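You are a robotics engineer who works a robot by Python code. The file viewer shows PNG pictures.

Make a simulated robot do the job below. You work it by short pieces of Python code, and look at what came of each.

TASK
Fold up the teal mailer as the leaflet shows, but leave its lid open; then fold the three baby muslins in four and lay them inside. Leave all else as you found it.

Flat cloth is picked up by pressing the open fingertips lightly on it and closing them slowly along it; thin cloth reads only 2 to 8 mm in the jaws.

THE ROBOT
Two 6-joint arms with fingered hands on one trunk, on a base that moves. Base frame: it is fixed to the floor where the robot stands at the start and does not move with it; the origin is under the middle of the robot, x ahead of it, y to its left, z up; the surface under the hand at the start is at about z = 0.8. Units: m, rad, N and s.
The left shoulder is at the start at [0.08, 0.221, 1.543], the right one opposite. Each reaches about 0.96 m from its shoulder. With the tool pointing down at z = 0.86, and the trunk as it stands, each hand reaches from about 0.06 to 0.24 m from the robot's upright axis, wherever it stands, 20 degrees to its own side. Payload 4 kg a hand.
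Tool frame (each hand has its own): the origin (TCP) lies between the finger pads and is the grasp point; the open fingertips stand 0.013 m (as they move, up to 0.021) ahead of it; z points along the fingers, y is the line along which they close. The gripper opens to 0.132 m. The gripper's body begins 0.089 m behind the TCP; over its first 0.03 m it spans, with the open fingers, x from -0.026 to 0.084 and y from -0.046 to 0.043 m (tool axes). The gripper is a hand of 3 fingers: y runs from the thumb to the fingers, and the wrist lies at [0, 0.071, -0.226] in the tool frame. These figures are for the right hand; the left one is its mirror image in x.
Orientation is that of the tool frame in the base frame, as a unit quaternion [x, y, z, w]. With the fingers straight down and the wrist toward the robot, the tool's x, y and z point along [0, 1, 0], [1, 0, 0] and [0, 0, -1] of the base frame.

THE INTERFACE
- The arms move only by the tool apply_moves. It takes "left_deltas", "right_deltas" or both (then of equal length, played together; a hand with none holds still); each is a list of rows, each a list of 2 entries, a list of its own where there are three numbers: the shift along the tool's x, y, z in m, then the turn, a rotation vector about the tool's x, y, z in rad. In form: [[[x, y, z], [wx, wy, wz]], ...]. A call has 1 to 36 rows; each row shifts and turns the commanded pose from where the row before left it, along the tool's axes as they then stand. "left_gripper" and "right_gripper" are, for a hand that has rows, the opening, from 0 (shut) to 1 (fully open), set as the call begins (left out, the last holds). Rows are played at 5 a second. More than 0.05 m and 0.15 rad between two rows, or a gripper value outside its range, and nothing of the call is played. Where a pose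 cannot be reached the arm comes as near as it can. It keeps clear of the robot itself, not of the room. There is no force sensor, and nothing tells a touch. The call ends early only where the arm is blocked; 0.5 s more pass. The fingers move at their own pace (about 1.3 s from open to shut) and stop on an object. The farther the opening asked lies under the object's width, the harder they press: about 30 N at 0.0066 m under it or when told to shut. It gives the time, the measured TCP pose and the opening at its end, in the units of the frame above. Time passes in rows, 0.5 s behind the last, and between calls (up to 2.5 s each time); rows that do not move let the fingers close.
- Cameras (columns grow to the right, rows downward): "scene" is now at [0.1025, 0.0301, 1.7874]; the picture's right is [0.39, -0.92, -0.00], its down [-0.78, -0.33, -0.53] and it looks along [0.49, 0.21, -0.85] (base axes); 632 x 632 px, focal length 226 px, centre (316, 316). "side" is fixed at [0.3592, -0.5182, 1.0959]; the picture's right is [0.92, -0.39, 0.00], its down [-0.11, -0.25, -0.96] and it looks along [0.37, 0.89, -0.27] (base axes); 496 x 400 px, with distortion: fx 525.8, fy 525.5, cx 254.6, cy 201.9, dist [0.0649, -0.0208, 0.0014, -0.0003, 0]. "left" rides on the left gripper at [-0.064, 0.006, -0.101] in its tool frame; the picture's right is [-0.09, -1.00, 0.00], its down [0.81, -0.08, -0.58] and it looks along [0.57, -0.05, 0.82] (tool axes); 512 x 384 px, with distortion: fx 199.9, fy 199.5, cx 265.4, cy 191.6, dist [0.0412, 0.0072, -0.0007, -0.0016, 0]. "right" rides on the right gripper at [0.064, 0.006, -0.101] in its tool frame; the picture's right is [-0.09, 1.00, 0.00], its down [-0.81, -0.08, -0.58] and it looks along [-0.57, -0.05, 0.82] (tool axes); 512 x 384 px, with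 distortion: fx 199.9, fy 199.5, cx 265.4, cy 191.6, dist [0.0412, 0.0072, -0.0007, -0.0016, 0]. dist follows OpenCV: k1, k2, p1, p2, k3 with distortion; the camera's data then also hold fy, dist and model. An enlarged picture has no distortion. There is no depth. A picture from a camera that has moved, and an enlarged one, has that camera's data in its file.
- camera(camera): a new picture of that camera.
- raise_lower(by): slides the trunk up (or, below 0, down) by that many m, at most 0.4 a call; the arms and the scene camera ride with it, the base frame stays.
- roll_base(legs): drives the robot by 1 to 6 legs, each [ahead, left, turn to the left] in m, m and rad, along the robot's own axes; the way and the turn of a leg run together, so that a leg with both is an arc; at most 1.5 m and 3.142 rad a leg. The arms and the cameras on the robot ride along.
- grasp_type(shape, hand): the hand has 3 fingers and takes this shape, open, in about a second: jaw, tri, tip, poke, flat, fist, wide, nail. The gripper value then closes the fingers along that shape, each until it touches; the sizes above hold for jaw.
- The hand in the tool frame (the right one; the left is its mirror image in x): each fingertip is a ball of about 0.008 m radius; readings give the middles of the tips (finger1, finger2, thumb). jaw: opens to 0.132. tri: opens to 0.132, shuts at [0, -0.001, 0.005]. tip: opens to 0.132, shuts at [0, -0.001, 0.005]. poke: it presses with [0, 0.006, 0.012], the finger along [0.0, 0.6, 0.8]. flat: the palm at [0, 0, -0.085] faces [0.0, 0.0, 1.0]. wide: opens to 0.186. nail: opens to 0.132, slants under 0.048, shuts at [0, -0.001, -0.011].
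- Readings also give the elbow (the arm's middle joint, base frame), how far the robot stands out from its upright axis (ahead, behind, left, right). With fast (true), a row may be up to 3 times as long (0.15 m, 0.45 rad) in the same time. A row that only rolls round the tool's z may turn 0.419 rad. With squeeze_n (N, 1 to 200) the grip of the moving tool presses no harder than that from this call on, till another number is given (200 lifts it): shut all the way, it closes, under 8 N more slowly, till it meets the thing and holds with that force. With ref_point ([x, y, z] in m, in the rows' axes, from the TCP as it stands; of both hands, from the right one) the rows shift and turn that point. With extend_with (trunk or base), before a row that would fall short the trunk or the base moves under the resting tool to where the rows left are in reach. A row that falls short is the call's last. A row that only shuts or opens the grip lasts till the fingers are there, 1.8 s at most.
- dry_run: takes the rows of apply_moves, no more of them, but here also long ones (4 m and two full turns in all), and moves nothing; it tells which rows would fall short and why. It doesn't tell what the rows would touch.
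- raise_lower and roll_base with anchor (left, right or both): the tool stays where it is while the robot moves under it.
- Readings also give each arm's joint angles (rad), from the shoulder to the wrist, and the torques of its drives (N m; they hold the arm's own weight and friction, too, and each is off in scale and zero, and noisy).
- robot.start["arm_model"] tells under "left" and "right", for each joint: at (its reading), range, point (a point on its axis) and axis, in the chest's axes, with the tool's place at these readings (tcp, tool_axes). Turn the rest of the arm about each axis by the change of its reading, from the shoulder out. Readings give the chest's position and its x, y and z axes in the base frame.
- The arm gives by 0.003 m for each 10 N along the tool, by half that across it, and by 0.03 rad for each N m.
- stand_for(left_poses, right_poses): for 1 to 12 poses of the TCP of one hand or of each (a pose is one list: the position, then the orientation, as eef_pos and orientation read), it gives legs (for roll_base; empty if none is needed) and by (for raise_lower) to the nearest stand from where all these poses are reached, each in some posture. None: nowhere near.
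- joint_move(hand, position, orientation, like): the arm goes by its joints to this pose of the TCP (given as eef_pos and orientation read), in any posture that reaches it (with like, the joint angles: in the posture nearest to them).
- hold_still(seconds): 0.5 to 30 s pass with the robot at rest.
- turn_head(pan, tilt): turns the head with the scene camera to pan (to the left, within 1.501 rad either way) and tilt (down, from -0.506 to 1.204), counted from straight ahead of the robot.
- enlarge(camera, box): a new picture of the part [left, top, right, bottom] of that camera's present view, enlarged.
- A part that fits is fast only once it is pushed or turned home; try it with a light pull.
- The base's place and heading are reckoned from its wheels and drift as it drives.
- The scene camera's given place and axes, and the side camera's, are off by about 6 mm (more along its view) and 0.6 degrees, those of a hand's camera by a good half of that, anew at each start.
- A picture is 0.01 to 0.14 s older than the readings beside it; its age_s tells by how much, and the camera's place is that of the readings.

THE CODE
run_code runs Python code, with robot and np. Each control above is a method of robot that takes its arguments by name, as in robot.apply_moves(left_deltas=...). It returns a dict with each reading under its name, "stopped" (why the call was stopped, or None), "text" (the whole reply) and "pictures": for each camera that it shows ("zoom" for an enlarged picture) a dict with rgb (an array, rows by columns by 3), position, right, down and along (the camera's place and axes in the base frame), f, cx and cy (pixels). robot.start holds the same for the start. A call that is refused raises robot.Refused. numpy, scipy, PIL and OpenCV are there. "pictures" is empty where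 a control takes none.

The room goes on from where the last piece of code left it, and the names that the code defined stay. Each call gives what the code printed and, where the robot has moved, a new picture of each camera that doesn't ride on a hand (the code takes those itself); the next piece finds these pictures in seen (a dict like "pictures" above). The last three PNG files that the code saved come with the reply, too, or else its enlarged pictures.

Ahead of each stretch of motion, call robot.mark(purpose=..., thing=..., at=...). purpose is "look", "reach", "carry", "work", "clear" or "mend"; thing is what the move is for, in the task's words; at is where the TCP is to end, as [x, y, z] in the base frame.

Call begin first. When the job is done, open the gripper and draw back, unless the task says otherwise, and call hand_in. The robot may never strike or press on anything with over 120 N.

Request:
begin()

```text
The code runs in /workdir/runs/start0.
t: 0.0
left_eef_pos: [0.5368, 0.4188, 0.8979]
left_orientation: [0.708, 0.706, 0.0, 0.0]
left_grip_width: 0.1318
left_shape: jaw
left_fingertips: [[-0.0121, 0.0747, 0.0047], [0.012, 0.0745, 0.0062], [0.0007, -0.0749, 0.004]]
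left_joint angles: [0.36, 0.588, 0.0, 0.716, -0.248, -1.957, -0.375]
left_joint torques: [-0.74, 19.25, 0.2, 5.69, -0.26, -0.52, -0.16]
left_elbow: [0.305, 0.305, 1.252]
right_eef_pos: [0.5483, -0.0971, 0.8984]
right_orientation: [0.707, 0.707, 0.0, 0.0]
right_grip_width: 0.1318
right_shape: jaw
right_fingertips: [[0.0119, 0.0745, 0.0048], [-0.0121, 0.0744, 0.0049], [0.0006, -0.0746, 0.0037]]
right_joint angles: [-0.225, 0.539, 0.0, 0.801, 0.161, -2.019, 0.244]
right_joint torques: [-0.36, 18.9, -1.59, 5.85, 0.0, -0.53, -0.12]
right_elbow: [0.299, -0.171, 1.241]
trunk travel left (down, up): [-0.796, 0.044]
robot x, y, heading: [0.0022, 0.0014, -0.005]
stands out: [0.68, 0.29, 0.47, 0.3]
chest position: [0.0049, 0.0014, 1.543]
chest axes: [[1.0, 0.0, -0.0032], [0.0, 1.0, -0.0009], [0.0032, 0.0009, 1.0]]
head pan, tilt: [0.403, 1.004]
at 0 s; pictures: scene, side
```

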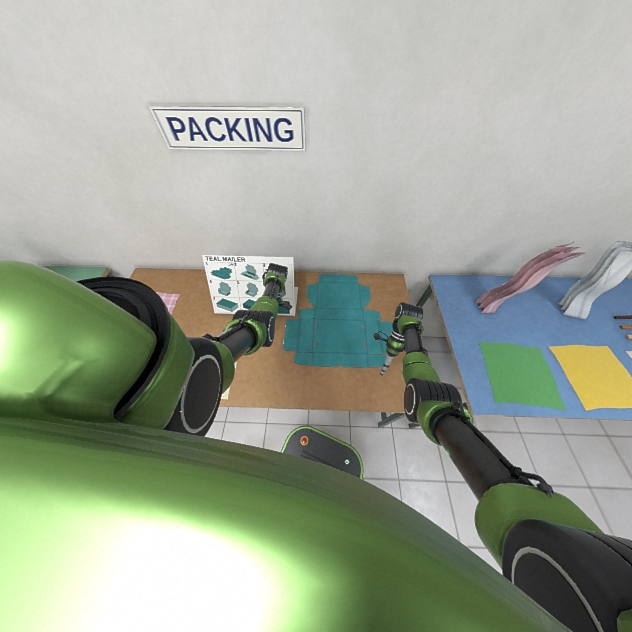

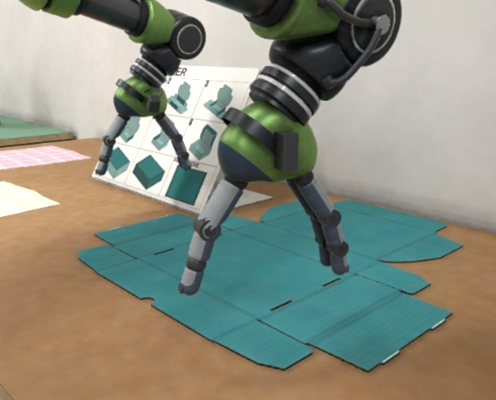

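```python
import numpy as np, cv2
from PIL import Image
print(robot.start.keys())
print({k:(v if k!='rgb' else v.shape) for k,v in robot.start['pictures']['scene'].items()})
print(robot.start['arm_model'])
def save(p,name):
    Image.fromarray(np.asarray(p['rgb']).astype(np.uint8)).save(name)
r=robot.enlarge(camera='scene',box=[195,240,305,325]); save(r['pictures']['zoom'],'z1.png'); print({k:(v if k!='rgb' else v.shape) for k,v in r['pictures']['zoom'].items()})
r=robot.enlarge(camera='side',box=[85,55,275,225]); save(r['pictures']['zoom'],'z2.png')
r=robot.enlarge(camera='scene',box=[270,260,410,385]); save(r['pictures']['zoom'],'z3.png')
```

```text
dict_keys(['stopped', 'text', 't', 'left_eef_pos', 'left_orientation', 'left_grip_width', 'left_shape', 'left_fingertips', 'left_joint angles', 'left_joint torques', 'left_elbow', 'right_eef_pos', 'right_orientation', 'right_grip_width', 'right_shape', 'right_fingertips', 'right_joint angles', 'right_joint torques', 'right_elbow', 'trunk travel left (down, up)', 'robot x, y, heading', 'stands out', 'chest position', 'chest axes', 'head pan, tilt', 'pictures', 'arm_model'])
{'position': array([0.1025, 0.0301, 1.7874]), 'right': array([ 3.918e-01, -9.200e-01, -4.000e-04]), 'down': array([-0.7776, -0.3309, -0.5346]), 'along': array([ 0.4917,  0.2098, -0.8451]), 'f': 226.5, 'cx': 316.0, 'cy': 316.0, 'age_s': 0.082, 'rgb': (632, 632, 3)}
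{'left': {'at': [0.35901, 0.5887, 0.0, 0.71611, -0.24784, -1.95686, -0.37577], 'range': [[-1.8675, 1.8675], [-1.15192, 2.16421], [0.0, 0.0], [0.03491, 2.56563], [-2.86234, 2.86234], [-2.00713, 2.00713], [-3.00197, 3.00197]], 'point': [[0.0748, 0.2194, 0.1042], [0.0751, 0.2195, 0.0006], [0.1339, 0.2415, -0.0928], [0.3005, 0.304, -0.2894], [0.3903, 0.3376, -0.3545], [0.6005, 0.4166, -0.4149], [0.5558, 0.4168, -0.4687]], 'axis': [[-0.0032, -0.0009, 1.0], [0.3514, -0.9362, 0.0003], [0.0, 0.0, 0.0], [0.3514, -0.9362, 0.0003], [-0.9041, -0.3393, 0.2596], [0.2811, -0.9301, -0.2366], [0.6385, -0.0028, 0.7696]], 'slides': [False, False, False, False, False, False, False], 'tcp': [0.5311, 0.4172, -0.6409], 'tool_axes': [[0.0015, 1.0, 0.0024], [1.0, -0.0016, 0.0056], [0.0056, 0.0024, -1.0]]}, 'right': {'at': [-0.2255, 0.53913, 0.0, 0.8018, 0.16005, -2.01865, 0.24417], 'range': [[-1.8675, 1.8675], [-1.15192, 2.16421], [0.0, 0.0], [0.03491, 2.56563], [-2.86234, 2.86234], [-2.00713, 2.00713], [-3.00197, 3.00197]], 'point': [[0.0748, -0.2223, 0.1038], [0.0751, -0.2222, 0.0002], [0.1317, -0.2092, -0.0962], [0.2954, -0.1716, -0.3014], [0.3911, -0.1497, -0.363], [0.612, -0.099, -0.4152], [0.5673, -0.0989, -0.4691]], 'axis': [[0.0032, 0.0009, -1.0], [0.2236, -0.9747, -0.0001], [0.0, 0.0, 0.0], [0.2236, -0.9747, -0.0001], [0.9498, 0.2179, -0.2246], [0.1858, -0.9702, -0.1554], [-0.6383, 0.0011, -0.7698]], 'slides': [False, False, False, False, False, False, False], 'tcp': [0.5426, -0.0987, -0.6412], 'tool_axes': [[0.0003, 1.0, 0.0012], [1.0, -0.0003, 0.0059], [0.0059, 0.0012, -1.0]]}}
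{'position': array([0.1025, 0.0301, 1.7874]), 'right': array([ 3.918e-01, -9.200e-01, -4.000e-04]), 'down': array([-0.7776, -0.3309, -0.5346]), 'along': array([ 0.4917,  0.2098, -0.8451]), 'f': 1301.5, 'cx': 695.2, 'cy': 508.5, 'age_s': 0.082, 'rgb': (632, 632, 3)}
at 0 s; pictures: z1.png, z2.png, z3.png
```

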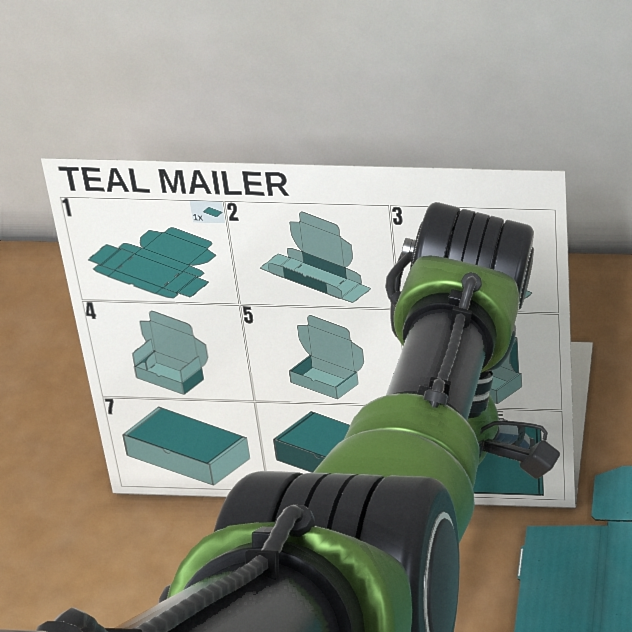

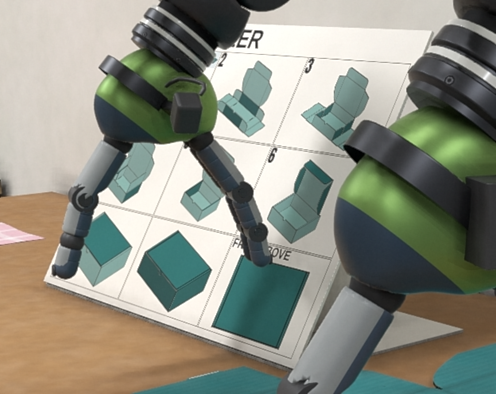

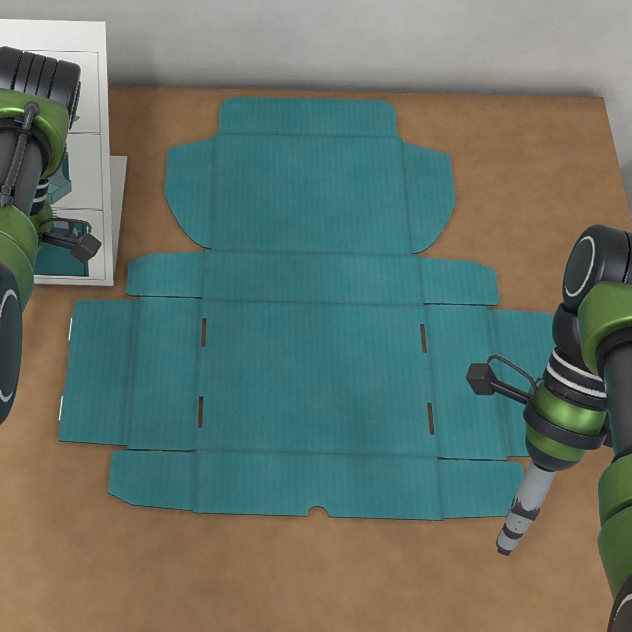

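```python
r=robot.enlarge(camera='scene',box=[205,270,265,315]); save(r['pictures']['zoom'],'z1.png')
r=robot.camera(camera='left'); save(r['pictures']['left'],'z2.png'); PL0=r['pictures']['left']
r=robot.camera(camera='right'); save(r['pictures']['right'],'z3.png'); PR0=r['pictures']['right']
print({k:(v if k!='rgb' else v.shape) for k,v in PL0.items()})
print(robot.start['text'])
```

```text
{'position': array([0.5432, 0.3543, 0.999 ]), 'right': array([-9.958e-01, -9.170e-02,  7.000e-04]), 'down': array([-0.0745,  0.8142,  0.5758]), 'along': array([-0.0533,  0.5732, -0.8177]), 'f': 199.9, 'cx': 265.4, 'cy': 191.6, 'fy': 199.5, 'dist': array([ 0.0412,  0.0072, -0.0007, -0.0016,  0.    ]), 'model': 'radial', 'age_s': 0.08, 'rgb': (384, 512, 3)}
t: 0.0
left_eef_pos: [0.5368, 0.4188, 0.8979]
left_orientation: [0.708, 0.706, 0.0, 0.0]
left_grip_width: 0.1318
left_shape: jaw
left_fingertips: [[-0.0121, 0.0747, 0.0047], [0.012, 0.0745, 0.0062], [0.0007, -0.0749, 0.004]]
left_joint angles: [0.36, 0.588, 0.0, 0.716, -0.248, -1.957, -0.375]
left_joint torques: [-0.74, 19.25, 0.2, 5.69, -0.26, -0.52, -0.16]
left_elbow: [0.305, 0.305, 1.252]
right_eef_pos: [0.5483, -0.0971, 0.8984]
right_orientation: [0.707, 0.707, 0.0, 0.0]
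right_grip_width: 0.1318
right_shape: jaw
right_fingertips: [[0.0119, 0.0745, 0.0048], [-0.0121, 0.0744, 0.0049], [0.0006, -0.0746, 0.0037]]
right_joint angles: [-0.225, 0.539, 0.0, 0.801, 0.161, -2.019, 0.244]
right_joint torques: [-0.36, 18.9, -1.59, 5.85, 0.0, -0.53, -0.12]
right_elbow: [0.299, -0.171, 1.241]
trunk travel left (down, up): [-0.796, 0.044]
robot x, y, heading: [0.0022, 0.0014, -0.005]
stands out: [0.68, 0.29, 0.47, 0.3]
chest position: [0.0049, 0.0014, 1.543]
chest axes: [[1.0, 0.0, -0.0032], [0.0, 1.0, -0.0009], [0.0032, 0.0009, 1.0]]
head pan, tilt: [0.403, 1.004]
at 0 s; pictures: z1.png, z2.png, z3.png
```

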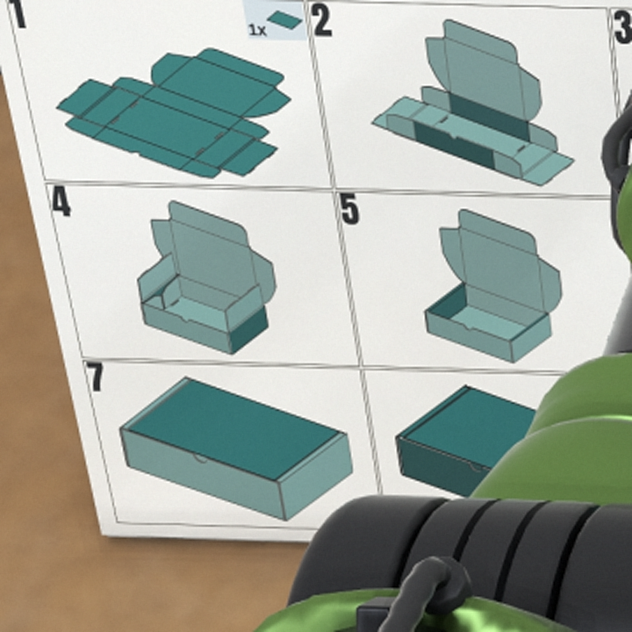

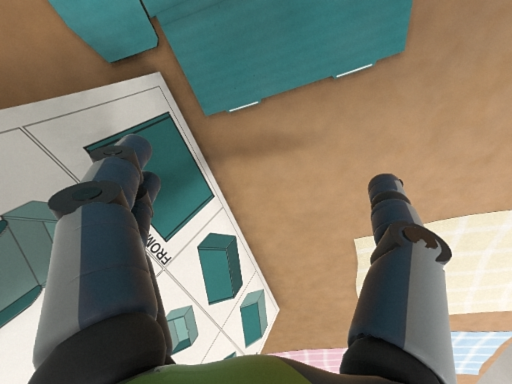

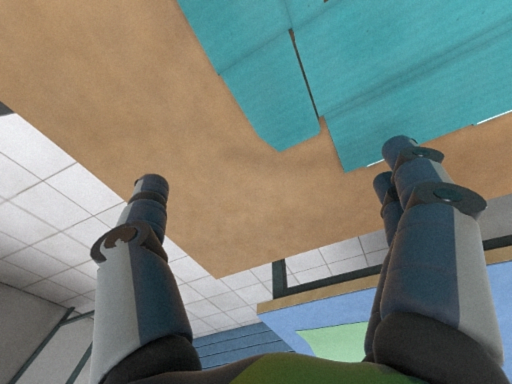

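```python
def ray(p,u,v):
    f=p['f']; fy=p.get('fy',f)
    x=(u-p['cx'])/f; y=(v-p['cy'])/fy
    if p.get('dist') is not None and np.any(p['dist']):
        K=np.array([[f,0,p['cx']],[0,fy,p['cy']],[0,0,1.]])
        x,y=cv2.undistortPoints(np.array([[[u,v]]],float),K,np.asarray(p['dist'],float))[0,0]
    d=x*np.asarray(p['right'])+y*np.asarray(p['down'])+np.asarray(p['along'])
    return np.asarray(p['position'],float),d/np.linalg.norm(d)
def onz(p,u,v,z):
    o,d=ray(p,u,v); return o+d*(z-o[2])/d[2]
def proj(p,X):
    X=np.asarray(X,float); D=X-np.asarray(p['position'])
    zc=D@np.asarray(p['along']); x=D@np.asarray(p['right'])/zc; y=D@np.asarray(p['down'])/zc
    if p.get('dist') is not None and np.any(p['dist']):
        k1,k2,p1,p2,k3=p['dist']; r2=x*x+y*y; g=1+k1*r2+k2*r2**2+k3*r2**3
        x,y=x*g+2*p1*x*y+p2*(r2+2*x*x), y*g+p1*(r2+2*y*y)+2*p2*x*y
    u=p['f']*x+p['cx']; v=p.get('fy',p['f'])*y+p['cy']
    u=np.where(zc>0.01,u,-1e4); v=np.where(zc>0.01,v,-1e4)
    return np.stack([u,v],-1)
def tri(obs):
    A=np.zeros((3,3));b=np.zeros(3)
    for p,u,v in obs:
        o,d=ray(p,u,v); M=np.eye(3)-np.outer(d,d); A+=M;b+=M@o
    X=np.linalg.solve(A,b)
    return X,[float(np.linalg.norm(proj(p,X)-[u,v])) for p,u,v in obs]
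S0=robot.start['pictures']['scene']; D0=robot.start['pictures']['side']
r=robot.enlarge(camera='scene',box=[270,260,410,400]); ZS=r['pictures']['zoom']; save(ZS,'z1.png')
r=robot.enlarge(camera='scene',box=[20,240,240,460]); save(r['pictures']['zoom'],'z2.png')
r=robot.enlarge(camera='side',box=[240,180,496,386]); ZD=r['pictures']['zoom']; save(ZD,'z3.png')
```

```text
at 0 s; pictures: z1.png, z2.png, z3.png
```

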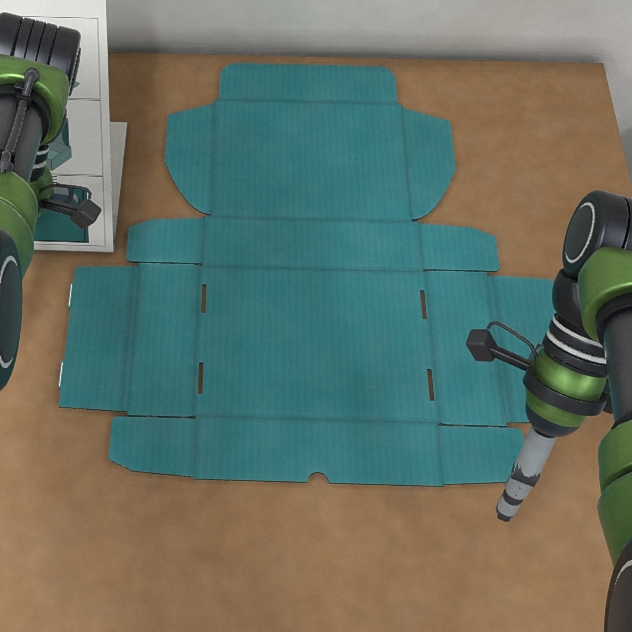

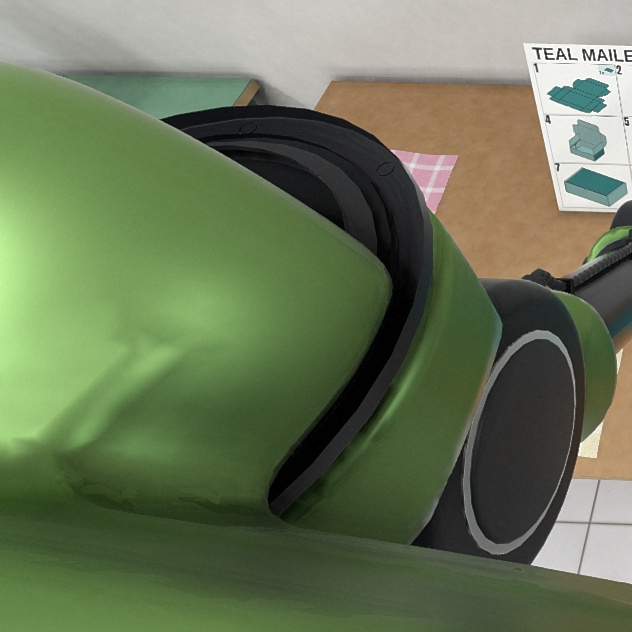

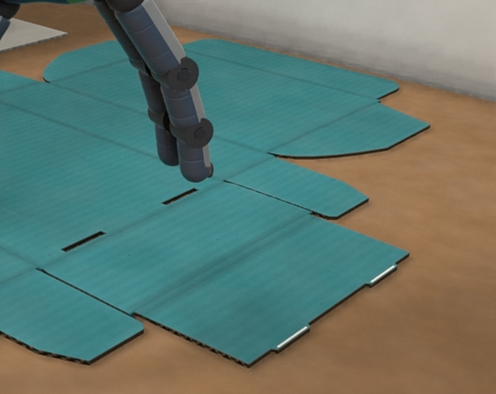

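```python
print(tri([(ZS,423.5,304),(ZD,180,196.5)]))
print(tri([(ZS,430.5,385),(ZD,83,241.5)]))
print(tri([(ZS,498,270),(ZD,333,218)]))
print(tri([(ZS,449,121),(ZD,430,125)]))
print(tri([(ZS,59,407),(PL0,404,52)]))
print(tri([(ZS,76,267),(PL0,207,115)]))
print(tri([(ZD,408,253),(PR0,512,110)]))
print(tri([(ZD,248,363),(PR0,346,171)]))
print(tri([(ZD,88,361),(PR0,280,152)]))
print(tri([(ZD,37,268),(PR0,291,29),(ZS,440,424)]))
```

```text
(array([0.70143614, 0.02981709, 0.80635451]), [2.8496992726575465, 4.477557355068805])
(array([ 0.61084662, -0.00529237,  0.80656615]), [2.497484565365201, 4.138823312742827])
(array([ 0.77845449, -0.03450074,  0.80421931]), [2.3610737278326552, 3.9354135701251316])
(array([0.96573064, 0.07605856, 0.80404265]), [2.577864601171907, 3.8142350663808826])
(array([0.43792722, 0.34522408, 0.80604718]), [3.7844931647814044, 6.171555087047475])
(array([0.58941535, 0.40064364, 0.8210557 ]), [3.3694279137492917, 4.944619097072581])
(array([ 0.77060287, -0.10264717,  0.80709684]), [10.04670725656358, 10.41834888023898])
(array([ 0.63246128, -0.14949928,  0.80207489]), [2.257475136992305, 1.0684032945327229])
(array([ 0.55935279, -0.11891888,  0.80310789]), [4.308778419493847, 2.0614136205149567])
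(array([ 0.57278938, -0.02467335,  0.80629386]), [6.121395125998487, 3.9551764321904708, 3.4018404480157405])
at 0 s; pictures: none, as the robot has not moved
```

```python
Z=0.804
pts=dict(baseFL=(196,417),baseFR=(440,424),baseBL=(202,265),baseBR=(424,270),backTL=(205,217),backTR=(418,222),
 frontL=(194,478),frontR=(443,486),lidL=(217,100),lidR=(400,104))
for k,(u,v) in pts.items(): print(k,onz(ZS,u,v,Z).round(4))
def ortho(p,c,ang,half,z,res=0.001):
    # picture up = direction ang, picture right = its right
    hx,hy=half if np.ndim(half) else (half,half)
    f=np.array([np.cos(ang),np.sin(ang),0]); l=np.array([-np.sin(ang),np.cos(ang),0])
    a=np.arange(hx,-hx,-res); b=np.arange(hy,-hy,-res)
    X=np.array([c[0],c[1],z])+a[:,None,None]*f+b[None,:,None]*l
    uv=proj(p,X).astype(np.float32)
    return cv2.remap(np.asarray(p['rgb']).astype(np.uint8),uv[...,0],uv[...,1],cv2.INTER_CUBIC)
P={k:onz(ZS,u,v,Z) for k,(u,v) in pts.items()}
C=(P['baseFL']+P['baseFR']+P['baseBL']+P['baseBR'])/4
d=(P['baseFL']-P['baseFR'])+(P['baseBL']-P['baseBR']); ang=np.arctan2(-d[0],d[1]); print(C,ang)
d=(P['lidL']-P['frontL'])+(P['lidR']-P['frontR']); print(np.arctan2(d[1],d[0]))
im=ortho(S0,(0.55,0.3),ang,(0.6,0.9),0.8,0.0015); Image.fromarray(im).save('z1.png')
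im=ortho(ZS,C+0.08*np.array([np.cos(ang),np.sin(ang),0]),ang,(0.3,0.3),Z,0.0005); Image.fromarray(im).save('z2.png')
```

```text
baseFL [0.4853 0.2067 0.804 ]
baseFR [ 0.5765 -0.0273  0.804 ]
baseBL [0.6571 0.2738 0.804 ]
baseBR [0.7489 0.0412 0.804 ]
backTL [0.7188 0.2964 0.804 ]
backTR [0.8091 0.0664 0.804 ]
frontL [0.4244 0.1825 0.804 ]
frontR [ 0.5138 -0.0486  0.804 ]
lidL [0.8883 0.3525 0.804 ]
lidR [0.972 0.139 0.804]
[0.61696522 0.12358563 0.804     ] 0.3737709974722337
0.3698574483832769
at 0 s; pictures: z1.png, z2.png
```

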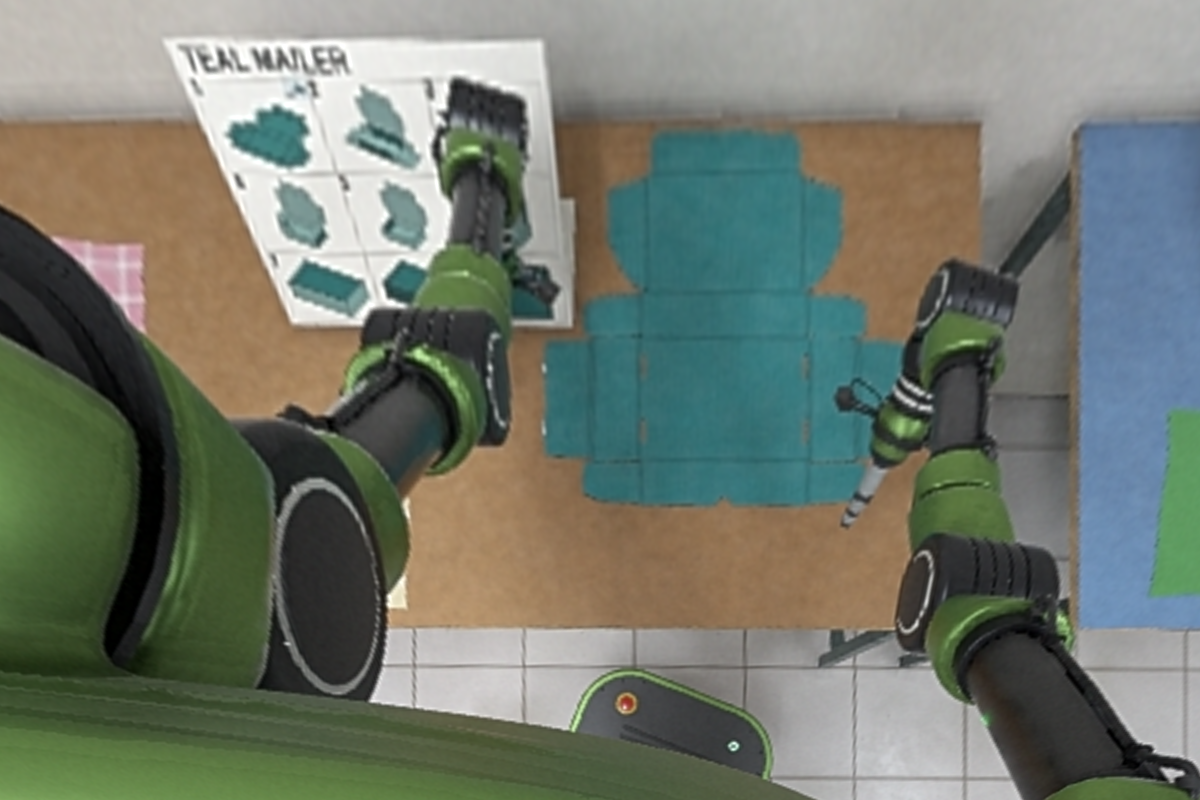

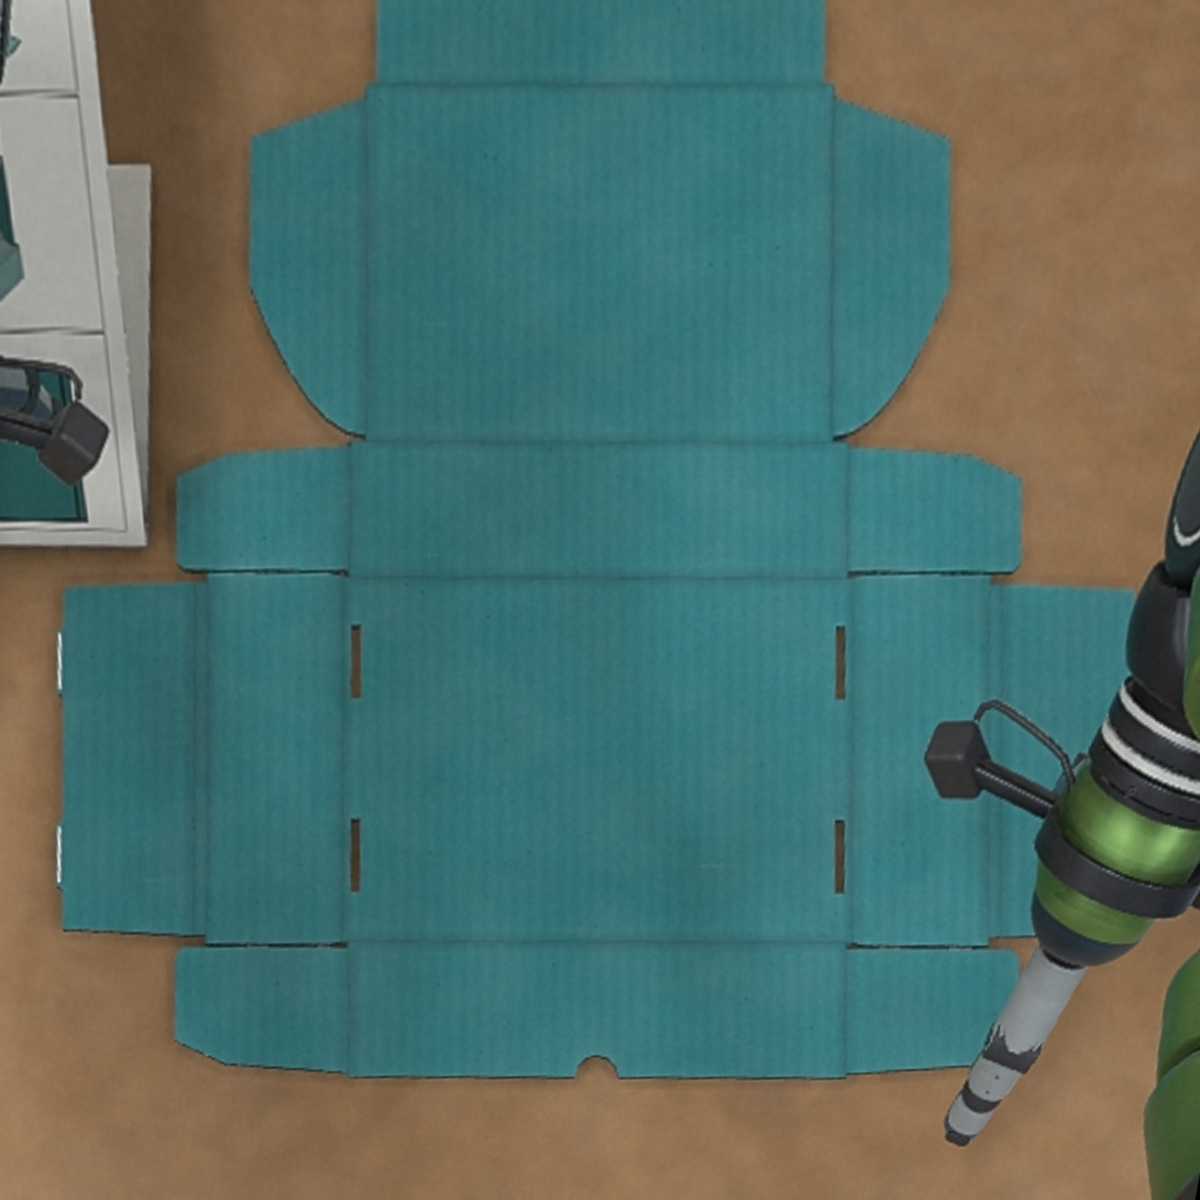

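```python
r=robot.enlarge(camera='side',box=[165,215,245,305]); save(r['pictures']['zoom'],'z1.png')
r=robot.enlarge(camera='side',box=[295,205,375,285]); save(r['pictures']['zoom'],'z2.png')
r=robot.enlarge(camera='side',box=[160,70,245,165]); save(r['pictures']['zoom'],'z3.png')
```

```text
at 0 s; pictures: z1.png, z2.png, z3.png
```

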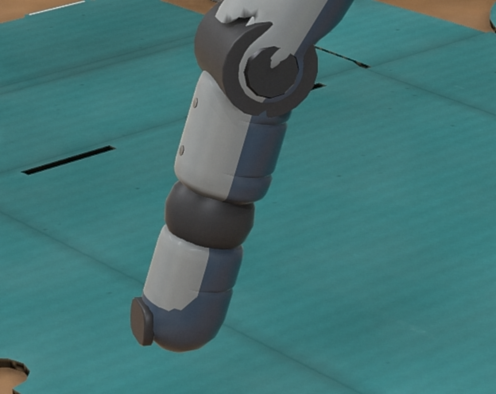

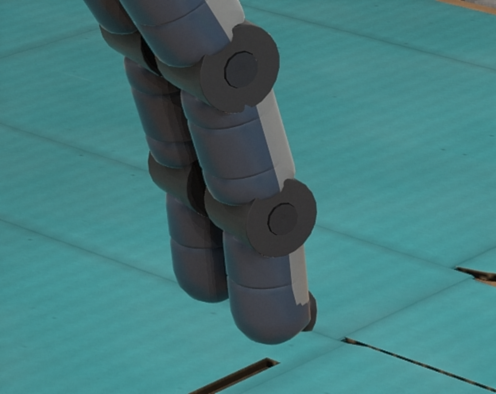

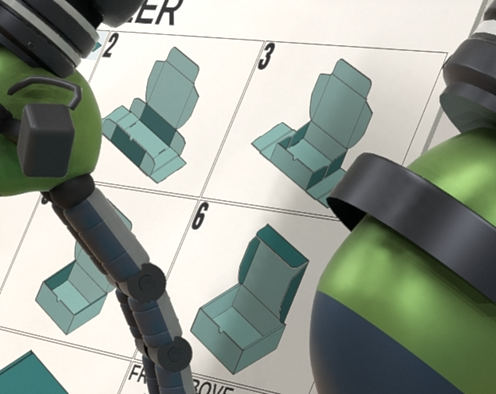

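```python
r=robot.enlarge(camera='side',box=[230,300,400,390]); save(r['pictures']['zoom'],'z1.png')
r=robot.enlarge(camera='side',box=[0,100,130,230]); save(r['pictures']['zoom'],'z2.png')
r=robot.enlarge(camera='side',box=[60,200,220,330]); save(r['pictures']['zoom'],'z3.png')
```

```text
at 0 s; pictures: z1.png, z2.png, z3.png
```

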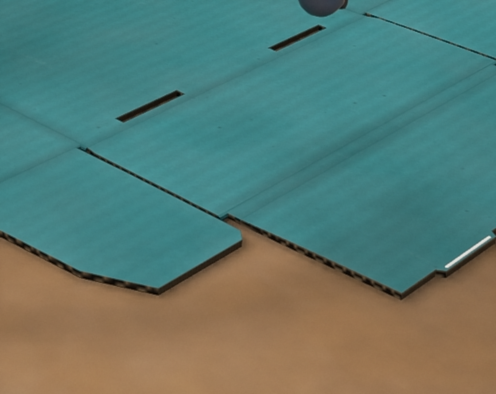

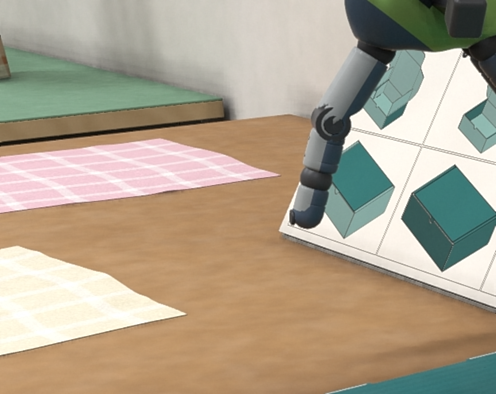

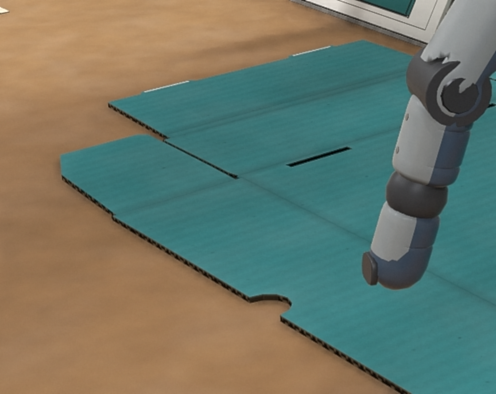

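```python
from scipy.spatial.transform import Rotation as Rot, Slerp
from scipy.optimize import least_squares
AM=robot.start['arm_model']
def fk_chest(h,q,full=False):
    m=AM[h]; R=np.eye(3); t=np.zeros(3); pts=[];axs=[]
    for i in range(7):
        a=np.array(m['axis'][i]); p=np.array(m['point'][i])
        pts.append(R@p+t); axs.append(R@a)
        if np.linalg.norm(a)<0.5: continue
        Ri=Rot.from_rotvec(a/np.linalg.norm(a)*(q[i]-m['at'][i])).as_matrix()
        t=t+R@(p-Ri@p); R=R@Ri
    P=R@np.array(m['tcp'])+t; A=R@np.array(m['tool_axes']).T
    return (P,A,np.array(pts),np.array(axs)) if full else (P,A)
IDX=[0,1,3,4,5,6]
def ik_chest(h,P,A,q0,it=60):
    q=np.array(q0,float).copy(); rng=np.array(AM[h]['range'])
    for k in range(it):
        p,a,pts,axs=fk_chest(h,q,True)
        e=np.r_[P-p,0.25*Rot.from_matrix(A@a.T).as_rotvec()]
        if np.linalg.norm(e)<1e-5: break
        J=np.array([np.r_[np.cross(axs[i],p-pts[i]),0.25*axs[i]] for i in IDX]).T
        dq=np.linalg.solve(J.T@J+1e-5*np.eye(6),J.T@e); s=np.abs(dq).max()
        if s>0.4: dq*=0.4/s
        q[IDX]+=dq; q=np.clip(q,rng[:,0],rng[:,1])
    return q,np.linalg.norm(e)
def margin(h,q):
    rng=np.array(AM[h]['range']); return np.minimum(q-rng[:,0],rng[:,1]-q)[IDX].min()
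def toolR(z,y):
    z=np.array(z,float); z/=np.linalg.norm(z); y=np.array(y,float); y=y-z*(y@z); y/=np.linalg.norm(y)
    return np.array([np.cross(y,z),y,z]).T
def ik_all(h,P,A):
    out=[]
    for q5 in (-2.2,-1,0,1,2.2):
      for q6 in (-1.2,1.2):
        for q7 in (-2,0,2):
            q,e=ik_chest(h,P,A,[0,0.5,0,1.2,q5,q6,q7],40)
            if e<1e-3 and not any(np.abs(q-o).max()<0.05 for o in out): out.append(q)
    return out
np.set_printoptions(precision=4,suppress=True,linewidth=160)
import time; t0=time.time()
for dz in (0,0.15,0.3):
  for nm,y in dict(fwd=[1,0,0],back=[-1,0,0],out=[0,-1,0],inn=[0,1,0]).items():
    s=ik_all('right',np.array([0.55,-0.1,0.82-1.543+dz]),toolR([0,0,-1],y))
    print(dz,nm,[np.round(q[IDX],2).tolist() for q in s])
print(time.time()-t0)
for q in ([0,0,0,0,0,0,0],[0,0,0,1.57,0,0,0]):
    p,a,pts,axs=fk_chest('right',q,True); print(p,a,pts,sep='\n')
```

```text
0 fwd []
0 back [[-0.29, 0.18, 1.09, -0.32, -0.62, -2.65], [-0.29, 0.18, 1.09, 2.82, 0.62, 0.49]]
0 out [[-0.11, 0.38, 0.8, 0.75, -1.21, 1.39], [-0.11, 0.38, 0.8, -2.39, 1.21, -1.75]]
0 inn [[-0.39, 0.57, 0.48, -0.65, -1.4, -0.96], [-0.39, 0.57, 0.48, 2.49, 1.4, 2.19]]
0.15 fwd []
0.15 back [[-0.29, 0.11, 1.63, -0.21, -1.08, -2.81]]
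0.15 out [[-0.11, 0.26, 1.43, 0.69, -1.6, 1.73], [-0.11, 0.26, 1.43, -2.45, 1.6, -1.41]]
0.15 inn [[-0.39, 0.36, 1.29, -0.67, -1.88, -1.32], [-0.39, 0.36, 1.29, 2.47, 1.88, 1.82]]
0.3 fwd []
0.3 back [[-0.29, 0.21, 1.95, -0.19, -1.49, -2.9]]
0.3 out [[-0.11, 0.35, 1.76, 0.74, -1.91, 2.01], [-0.11, 0.35, 1.76, -2.4, 1.91, -1.13]]
0.3 inn []
4.293772220611572
[ 0.1689 -0.2214 -0.9349]
[[-0.      0.764   0.6452]
 [ 1.     -0.0005  0.0007]
 [ 0.0008  0.6452 -0.764 ]]
[[ 0.0748 -0.2223  0.1038]
 [ 0.0751 -0.2222  0.0002]
 [ 0.0754 -0.2221 -0.1123]
 [ 0.1142 -0.2218 -0.3747]
 [ 0.0766 -0.2218 -0.4843]
 [ 0.0774 -0.2216 -0.7169]
 [ 0.0776 -0.2215 -0.7869]]
[ 0.6744 -0.2219 -0.3204]
[[-0.     -0.6446  0.7645]
 [ 1.     -0.0006 -0.0005]
 [ 0.0008  0.7645  0.6446]]
[[ 0.0748 -0.2223  0.1038]
 [ 0.0751 -0.2222  0.0002]
 [ 0.0754 -0.2221 -0.1123]
 [ 0.1142 -0.2218 -0.3747]
 [ 0.2238 -0.2219 -0.4124]
 [ 0.4564 -0.2219 -0.4118]
 [ 0.5264 -0.2218 -0.4116]]
at 0 s; pictures: none, as the robot has not moved
```

```python
r=robot.enlarge(camera='side',box=[160,95,380,305]); ZH=r['pictures']['zoom']
im=cv2.resize(np.asarray(ZH['rgb']).astype(np.uint8),None,fx=2,fy=2,interpolation=cv2.INTER_CUBIC)
st=robot.start
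Rr=Rot.from_quat(st['right_orientation']).as_matrix(); Pr=np.array(st['right_eef_pos'])
for y in np.arange(-0.08,0.081,0.02):
    for z in np.arange(-0.16,0.021,0.02):
        u,v=proj(ZH,Pr+Rr@np.array([0,y,z]))*2+0.5
        cv2.circle(im,(int(u),int(v)),2,(255,0,0) if abs(y)>1e-6 and abs(z)>1e-6 else (255,255,0),-1)
for tp in st['right_fingertips']:
    u,v=proj(ZH,Pr+Rr@np.array(tp))*2+0.5; cv2.circle(im,(int(u),int(v)),4,(0,255,0),-1)
Image.fromarray(im).save('z1.png'); print(im.shape)
```

```text
(788, 992, 3)
at 0 s; pictures: z1.png
```

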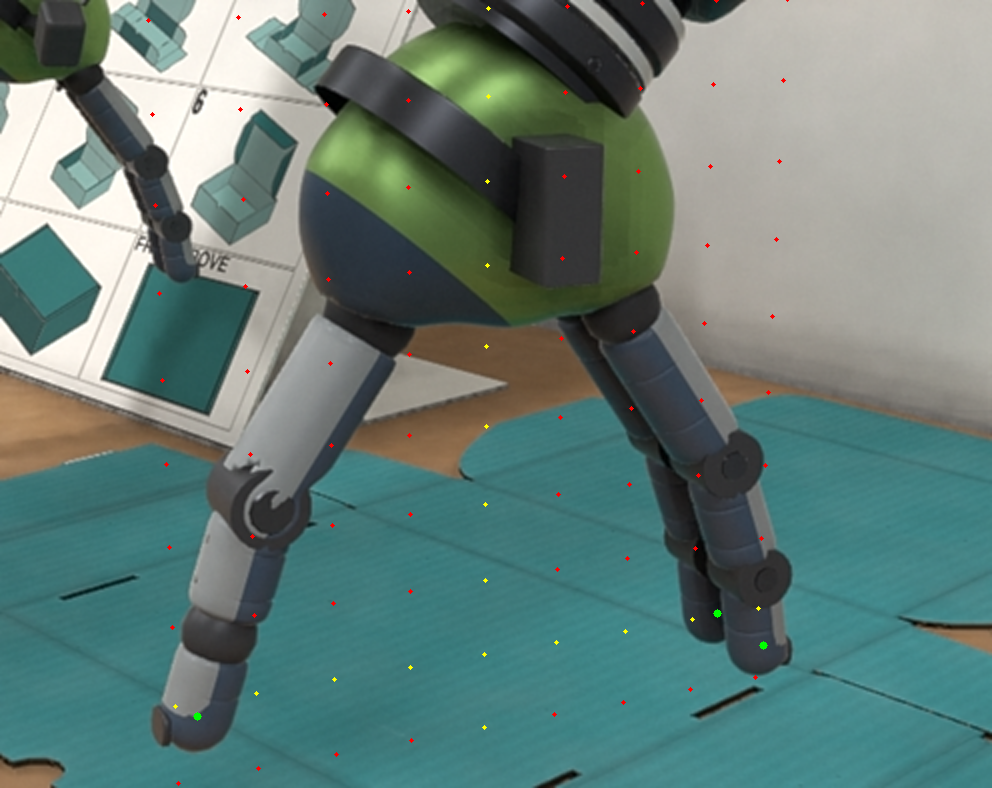

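```python
TA=0.372
fS=np.array([np.cos(TA),np.sin(TA)]); lS=np.array([-np.sin(TA),np.cos(TA)])
ST=robot.start
def leg_to(xy,hd):
    x,y,h=ST['robot x, y, heading']; th=hd-h; m=h+th/2
    d=np.array(xy)-[x,y]; k=np.sinc(th/2/np.pi)
    return [float((d[0]*np.cos(m)+d[1]*np.sin(m))/k),float((-d[0]*np.sin(m)+d[1]*np.cos(m))/k),float(th)]
goal=0.08*fS-0.11*lS
lg=leg_to(goal,TA); print(goal,lg)
robot.mark(purpose='reach',thing='teal mailer',at=[0.66,0.035,0.898])
ST=robot.roll_base(legs=[lg]); print(ST['text'])
```

```text
[ 0.1145 -0.0734] [0.0973523139573332, -0.09459490975851714, 0.377]
t: 1.8
left_eef_pos: [0.4589, 0.5129, 0.8988]
left_orientation: [0.564, 0.826, 0.0, 0.0]
left_grip_width: 0.1318
left_shape: jaw
left_fingertips: [[-0.0121, 0.0747, 0.0047], [0.012, 0.0745, 0.0062], [0.0007, -0.0749, 0.004]]
left_joint angles: [0.36, 0.588, 0.0, 0.717, -0.248, -1.958, -0.377]
left_joint torques: [-1.29, 19.6, 0.32, 6.2, -0.09, -0.46, -0.18]
left_elbow: [0.285, 0.323, 1.252]
right_eef_pos: [0.657, 0.0365, 0.8994]
right_orientation: [0.564, 0.826, -0.001, 0.001]
right_grip_width: 0.1318
right_shape: jaw
right_fingertips: [[0.0119, 0.0745, 0.0048], [-0.0121, 0.0744, 0.0049], [0.0006, -0.0746, 0.0037]]
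right_joint angles: [-0.227, 0.539, 0.0, 0.803, 0.161, -2.019, 0.244]
right_joint torques: [0.09, 19.18, -1.33, 5.63, 0.03, -0.45, -0.13]
right_elbow: [0.453, -0.122, 1.241]
trunk travel left (down, up): [-0.796, 0.044]
robot x, y, heading: [0.1105, -0.0738, 0.374]
stands out: [0.68, 0.29, 0.47, 0.3]
chest position: [0.1143, -0.0693, 1.543]
chest axes: [[0.9316, 0.3636, -0.0016], [-0.3636, 0.9316, -0.0015], [0.0009, 0.002, 1.0]]
head pan, tilt: [0.403, 1.004]
at 2 s; pictures: scene, side
```

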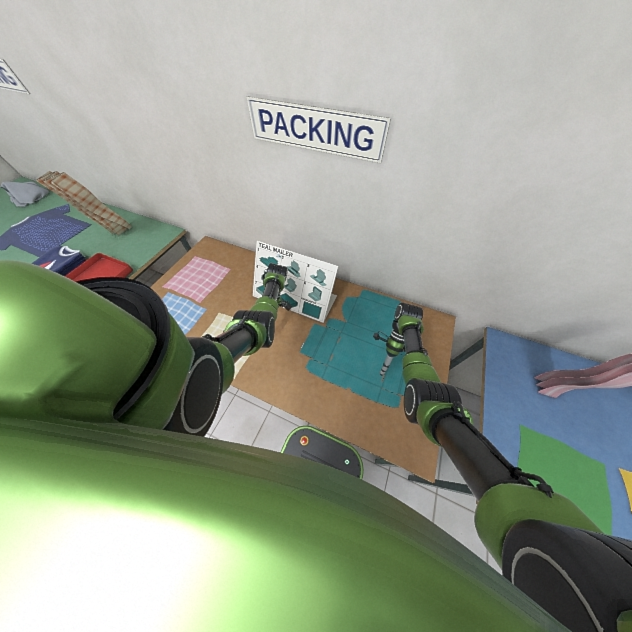

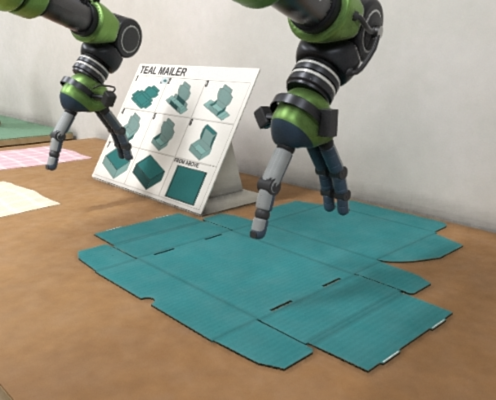

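```python
S1=seen['scene']
r=robot.enlarge(camera='scene',box=[150,240,270,400]); ZM=r['pictures']['zoom']
r=robot.enlarge(camera='scene',box=[290,280,430,420]); ZS1=r['pictures']['zoom']
PL1=robot.camera(camera='left')['pictures']['left']; PR1=robot.camera(camera='right')['pictures']['right']
robot.mark(purpose='reach',thing='teal mailer',at=ST['right_eef_pos'])
ST=robot.grasp_type(shape='nail',hand='right'); print(ST['right_fingertips'],ST['right_eef_pos'],ST['right_grip_width'])
save(ZM,'z1.png'); save(ZS1,'z2.png')
Image.fromarray(np.hstack([PL1['rgb'],PR1['rgb']]).astype(np.uint8)).save('z3.png')
```

```text
[[0.0119, 0.0745, 0.0048], [-0.0121, 0.0744, 0.0049], [0.0006, -0.0746, 0.0037]] [0.6592, 0.0363, 0.8983] 0.1318
at 3 s; pictures: scene, side, z1.png, z2.png, z3.png
```

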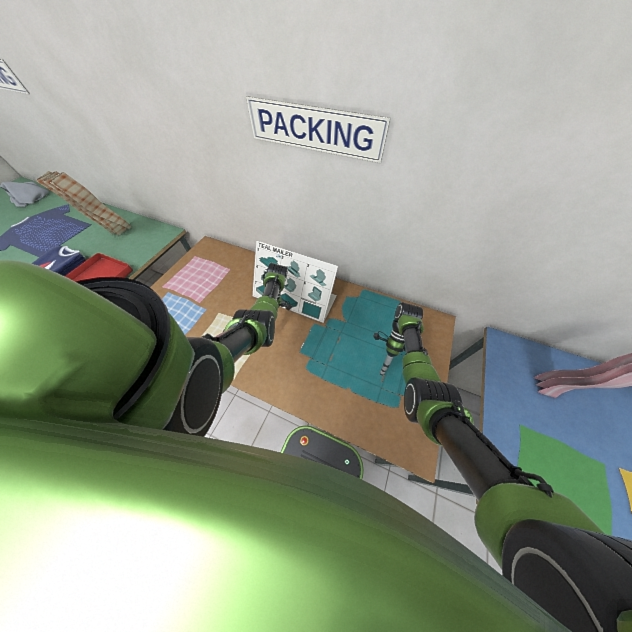

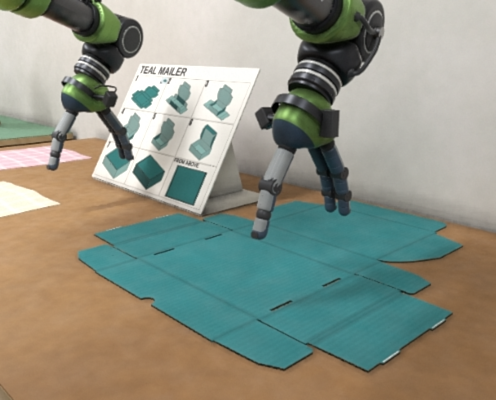

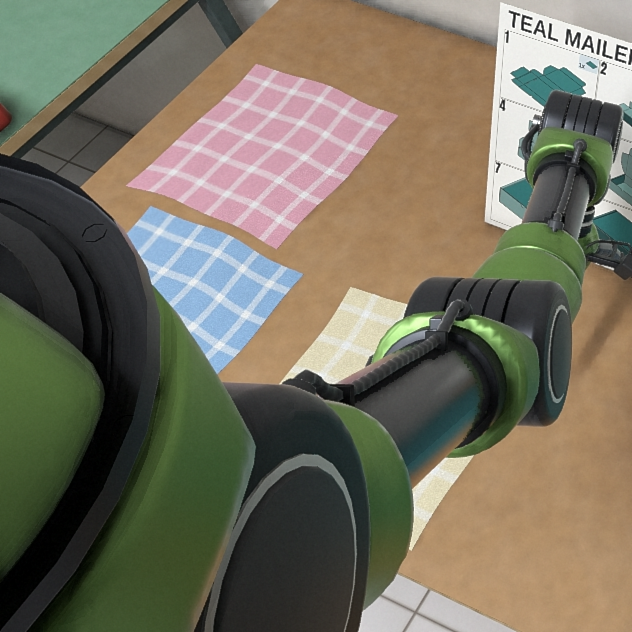

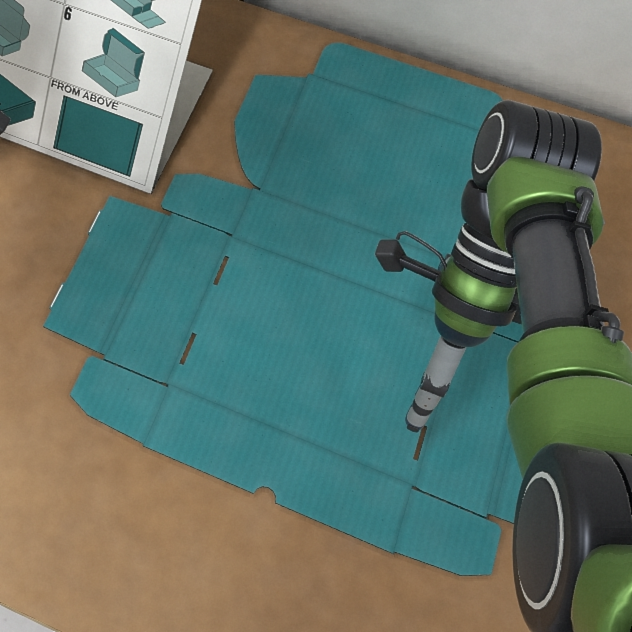

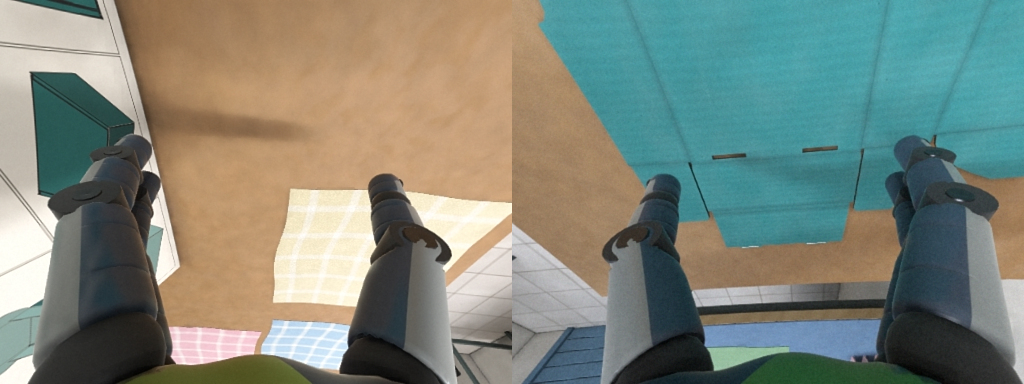

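```python
print(seen['side']['position'],D0['position'])
r=robot.enlarge(camera='right',box=[140,90,400,285]); ZR=r['pictures']['zoom']; 
r=robot.enlarge(camera='scene',box=[290,280,430,420]); ZS1=r['pictures']['zoom']
a=ortho(ZS1,C,TA,(0.2,0.3),Z,0.0005); b=ortho(ZR,C,TA,(0.2,0.3),Z,0.0005)
Image.fromarray(a).save('z1.png'); Image.fromarray(b).save('z2.png'); save(ZR,'z3.png')
```

```text
[ 0.3592 -0.5182  1.0959] [ 0.3592 -0.5182  1.0959]
at 3 s; pictures: z1.png, z2.png, z3.png
```

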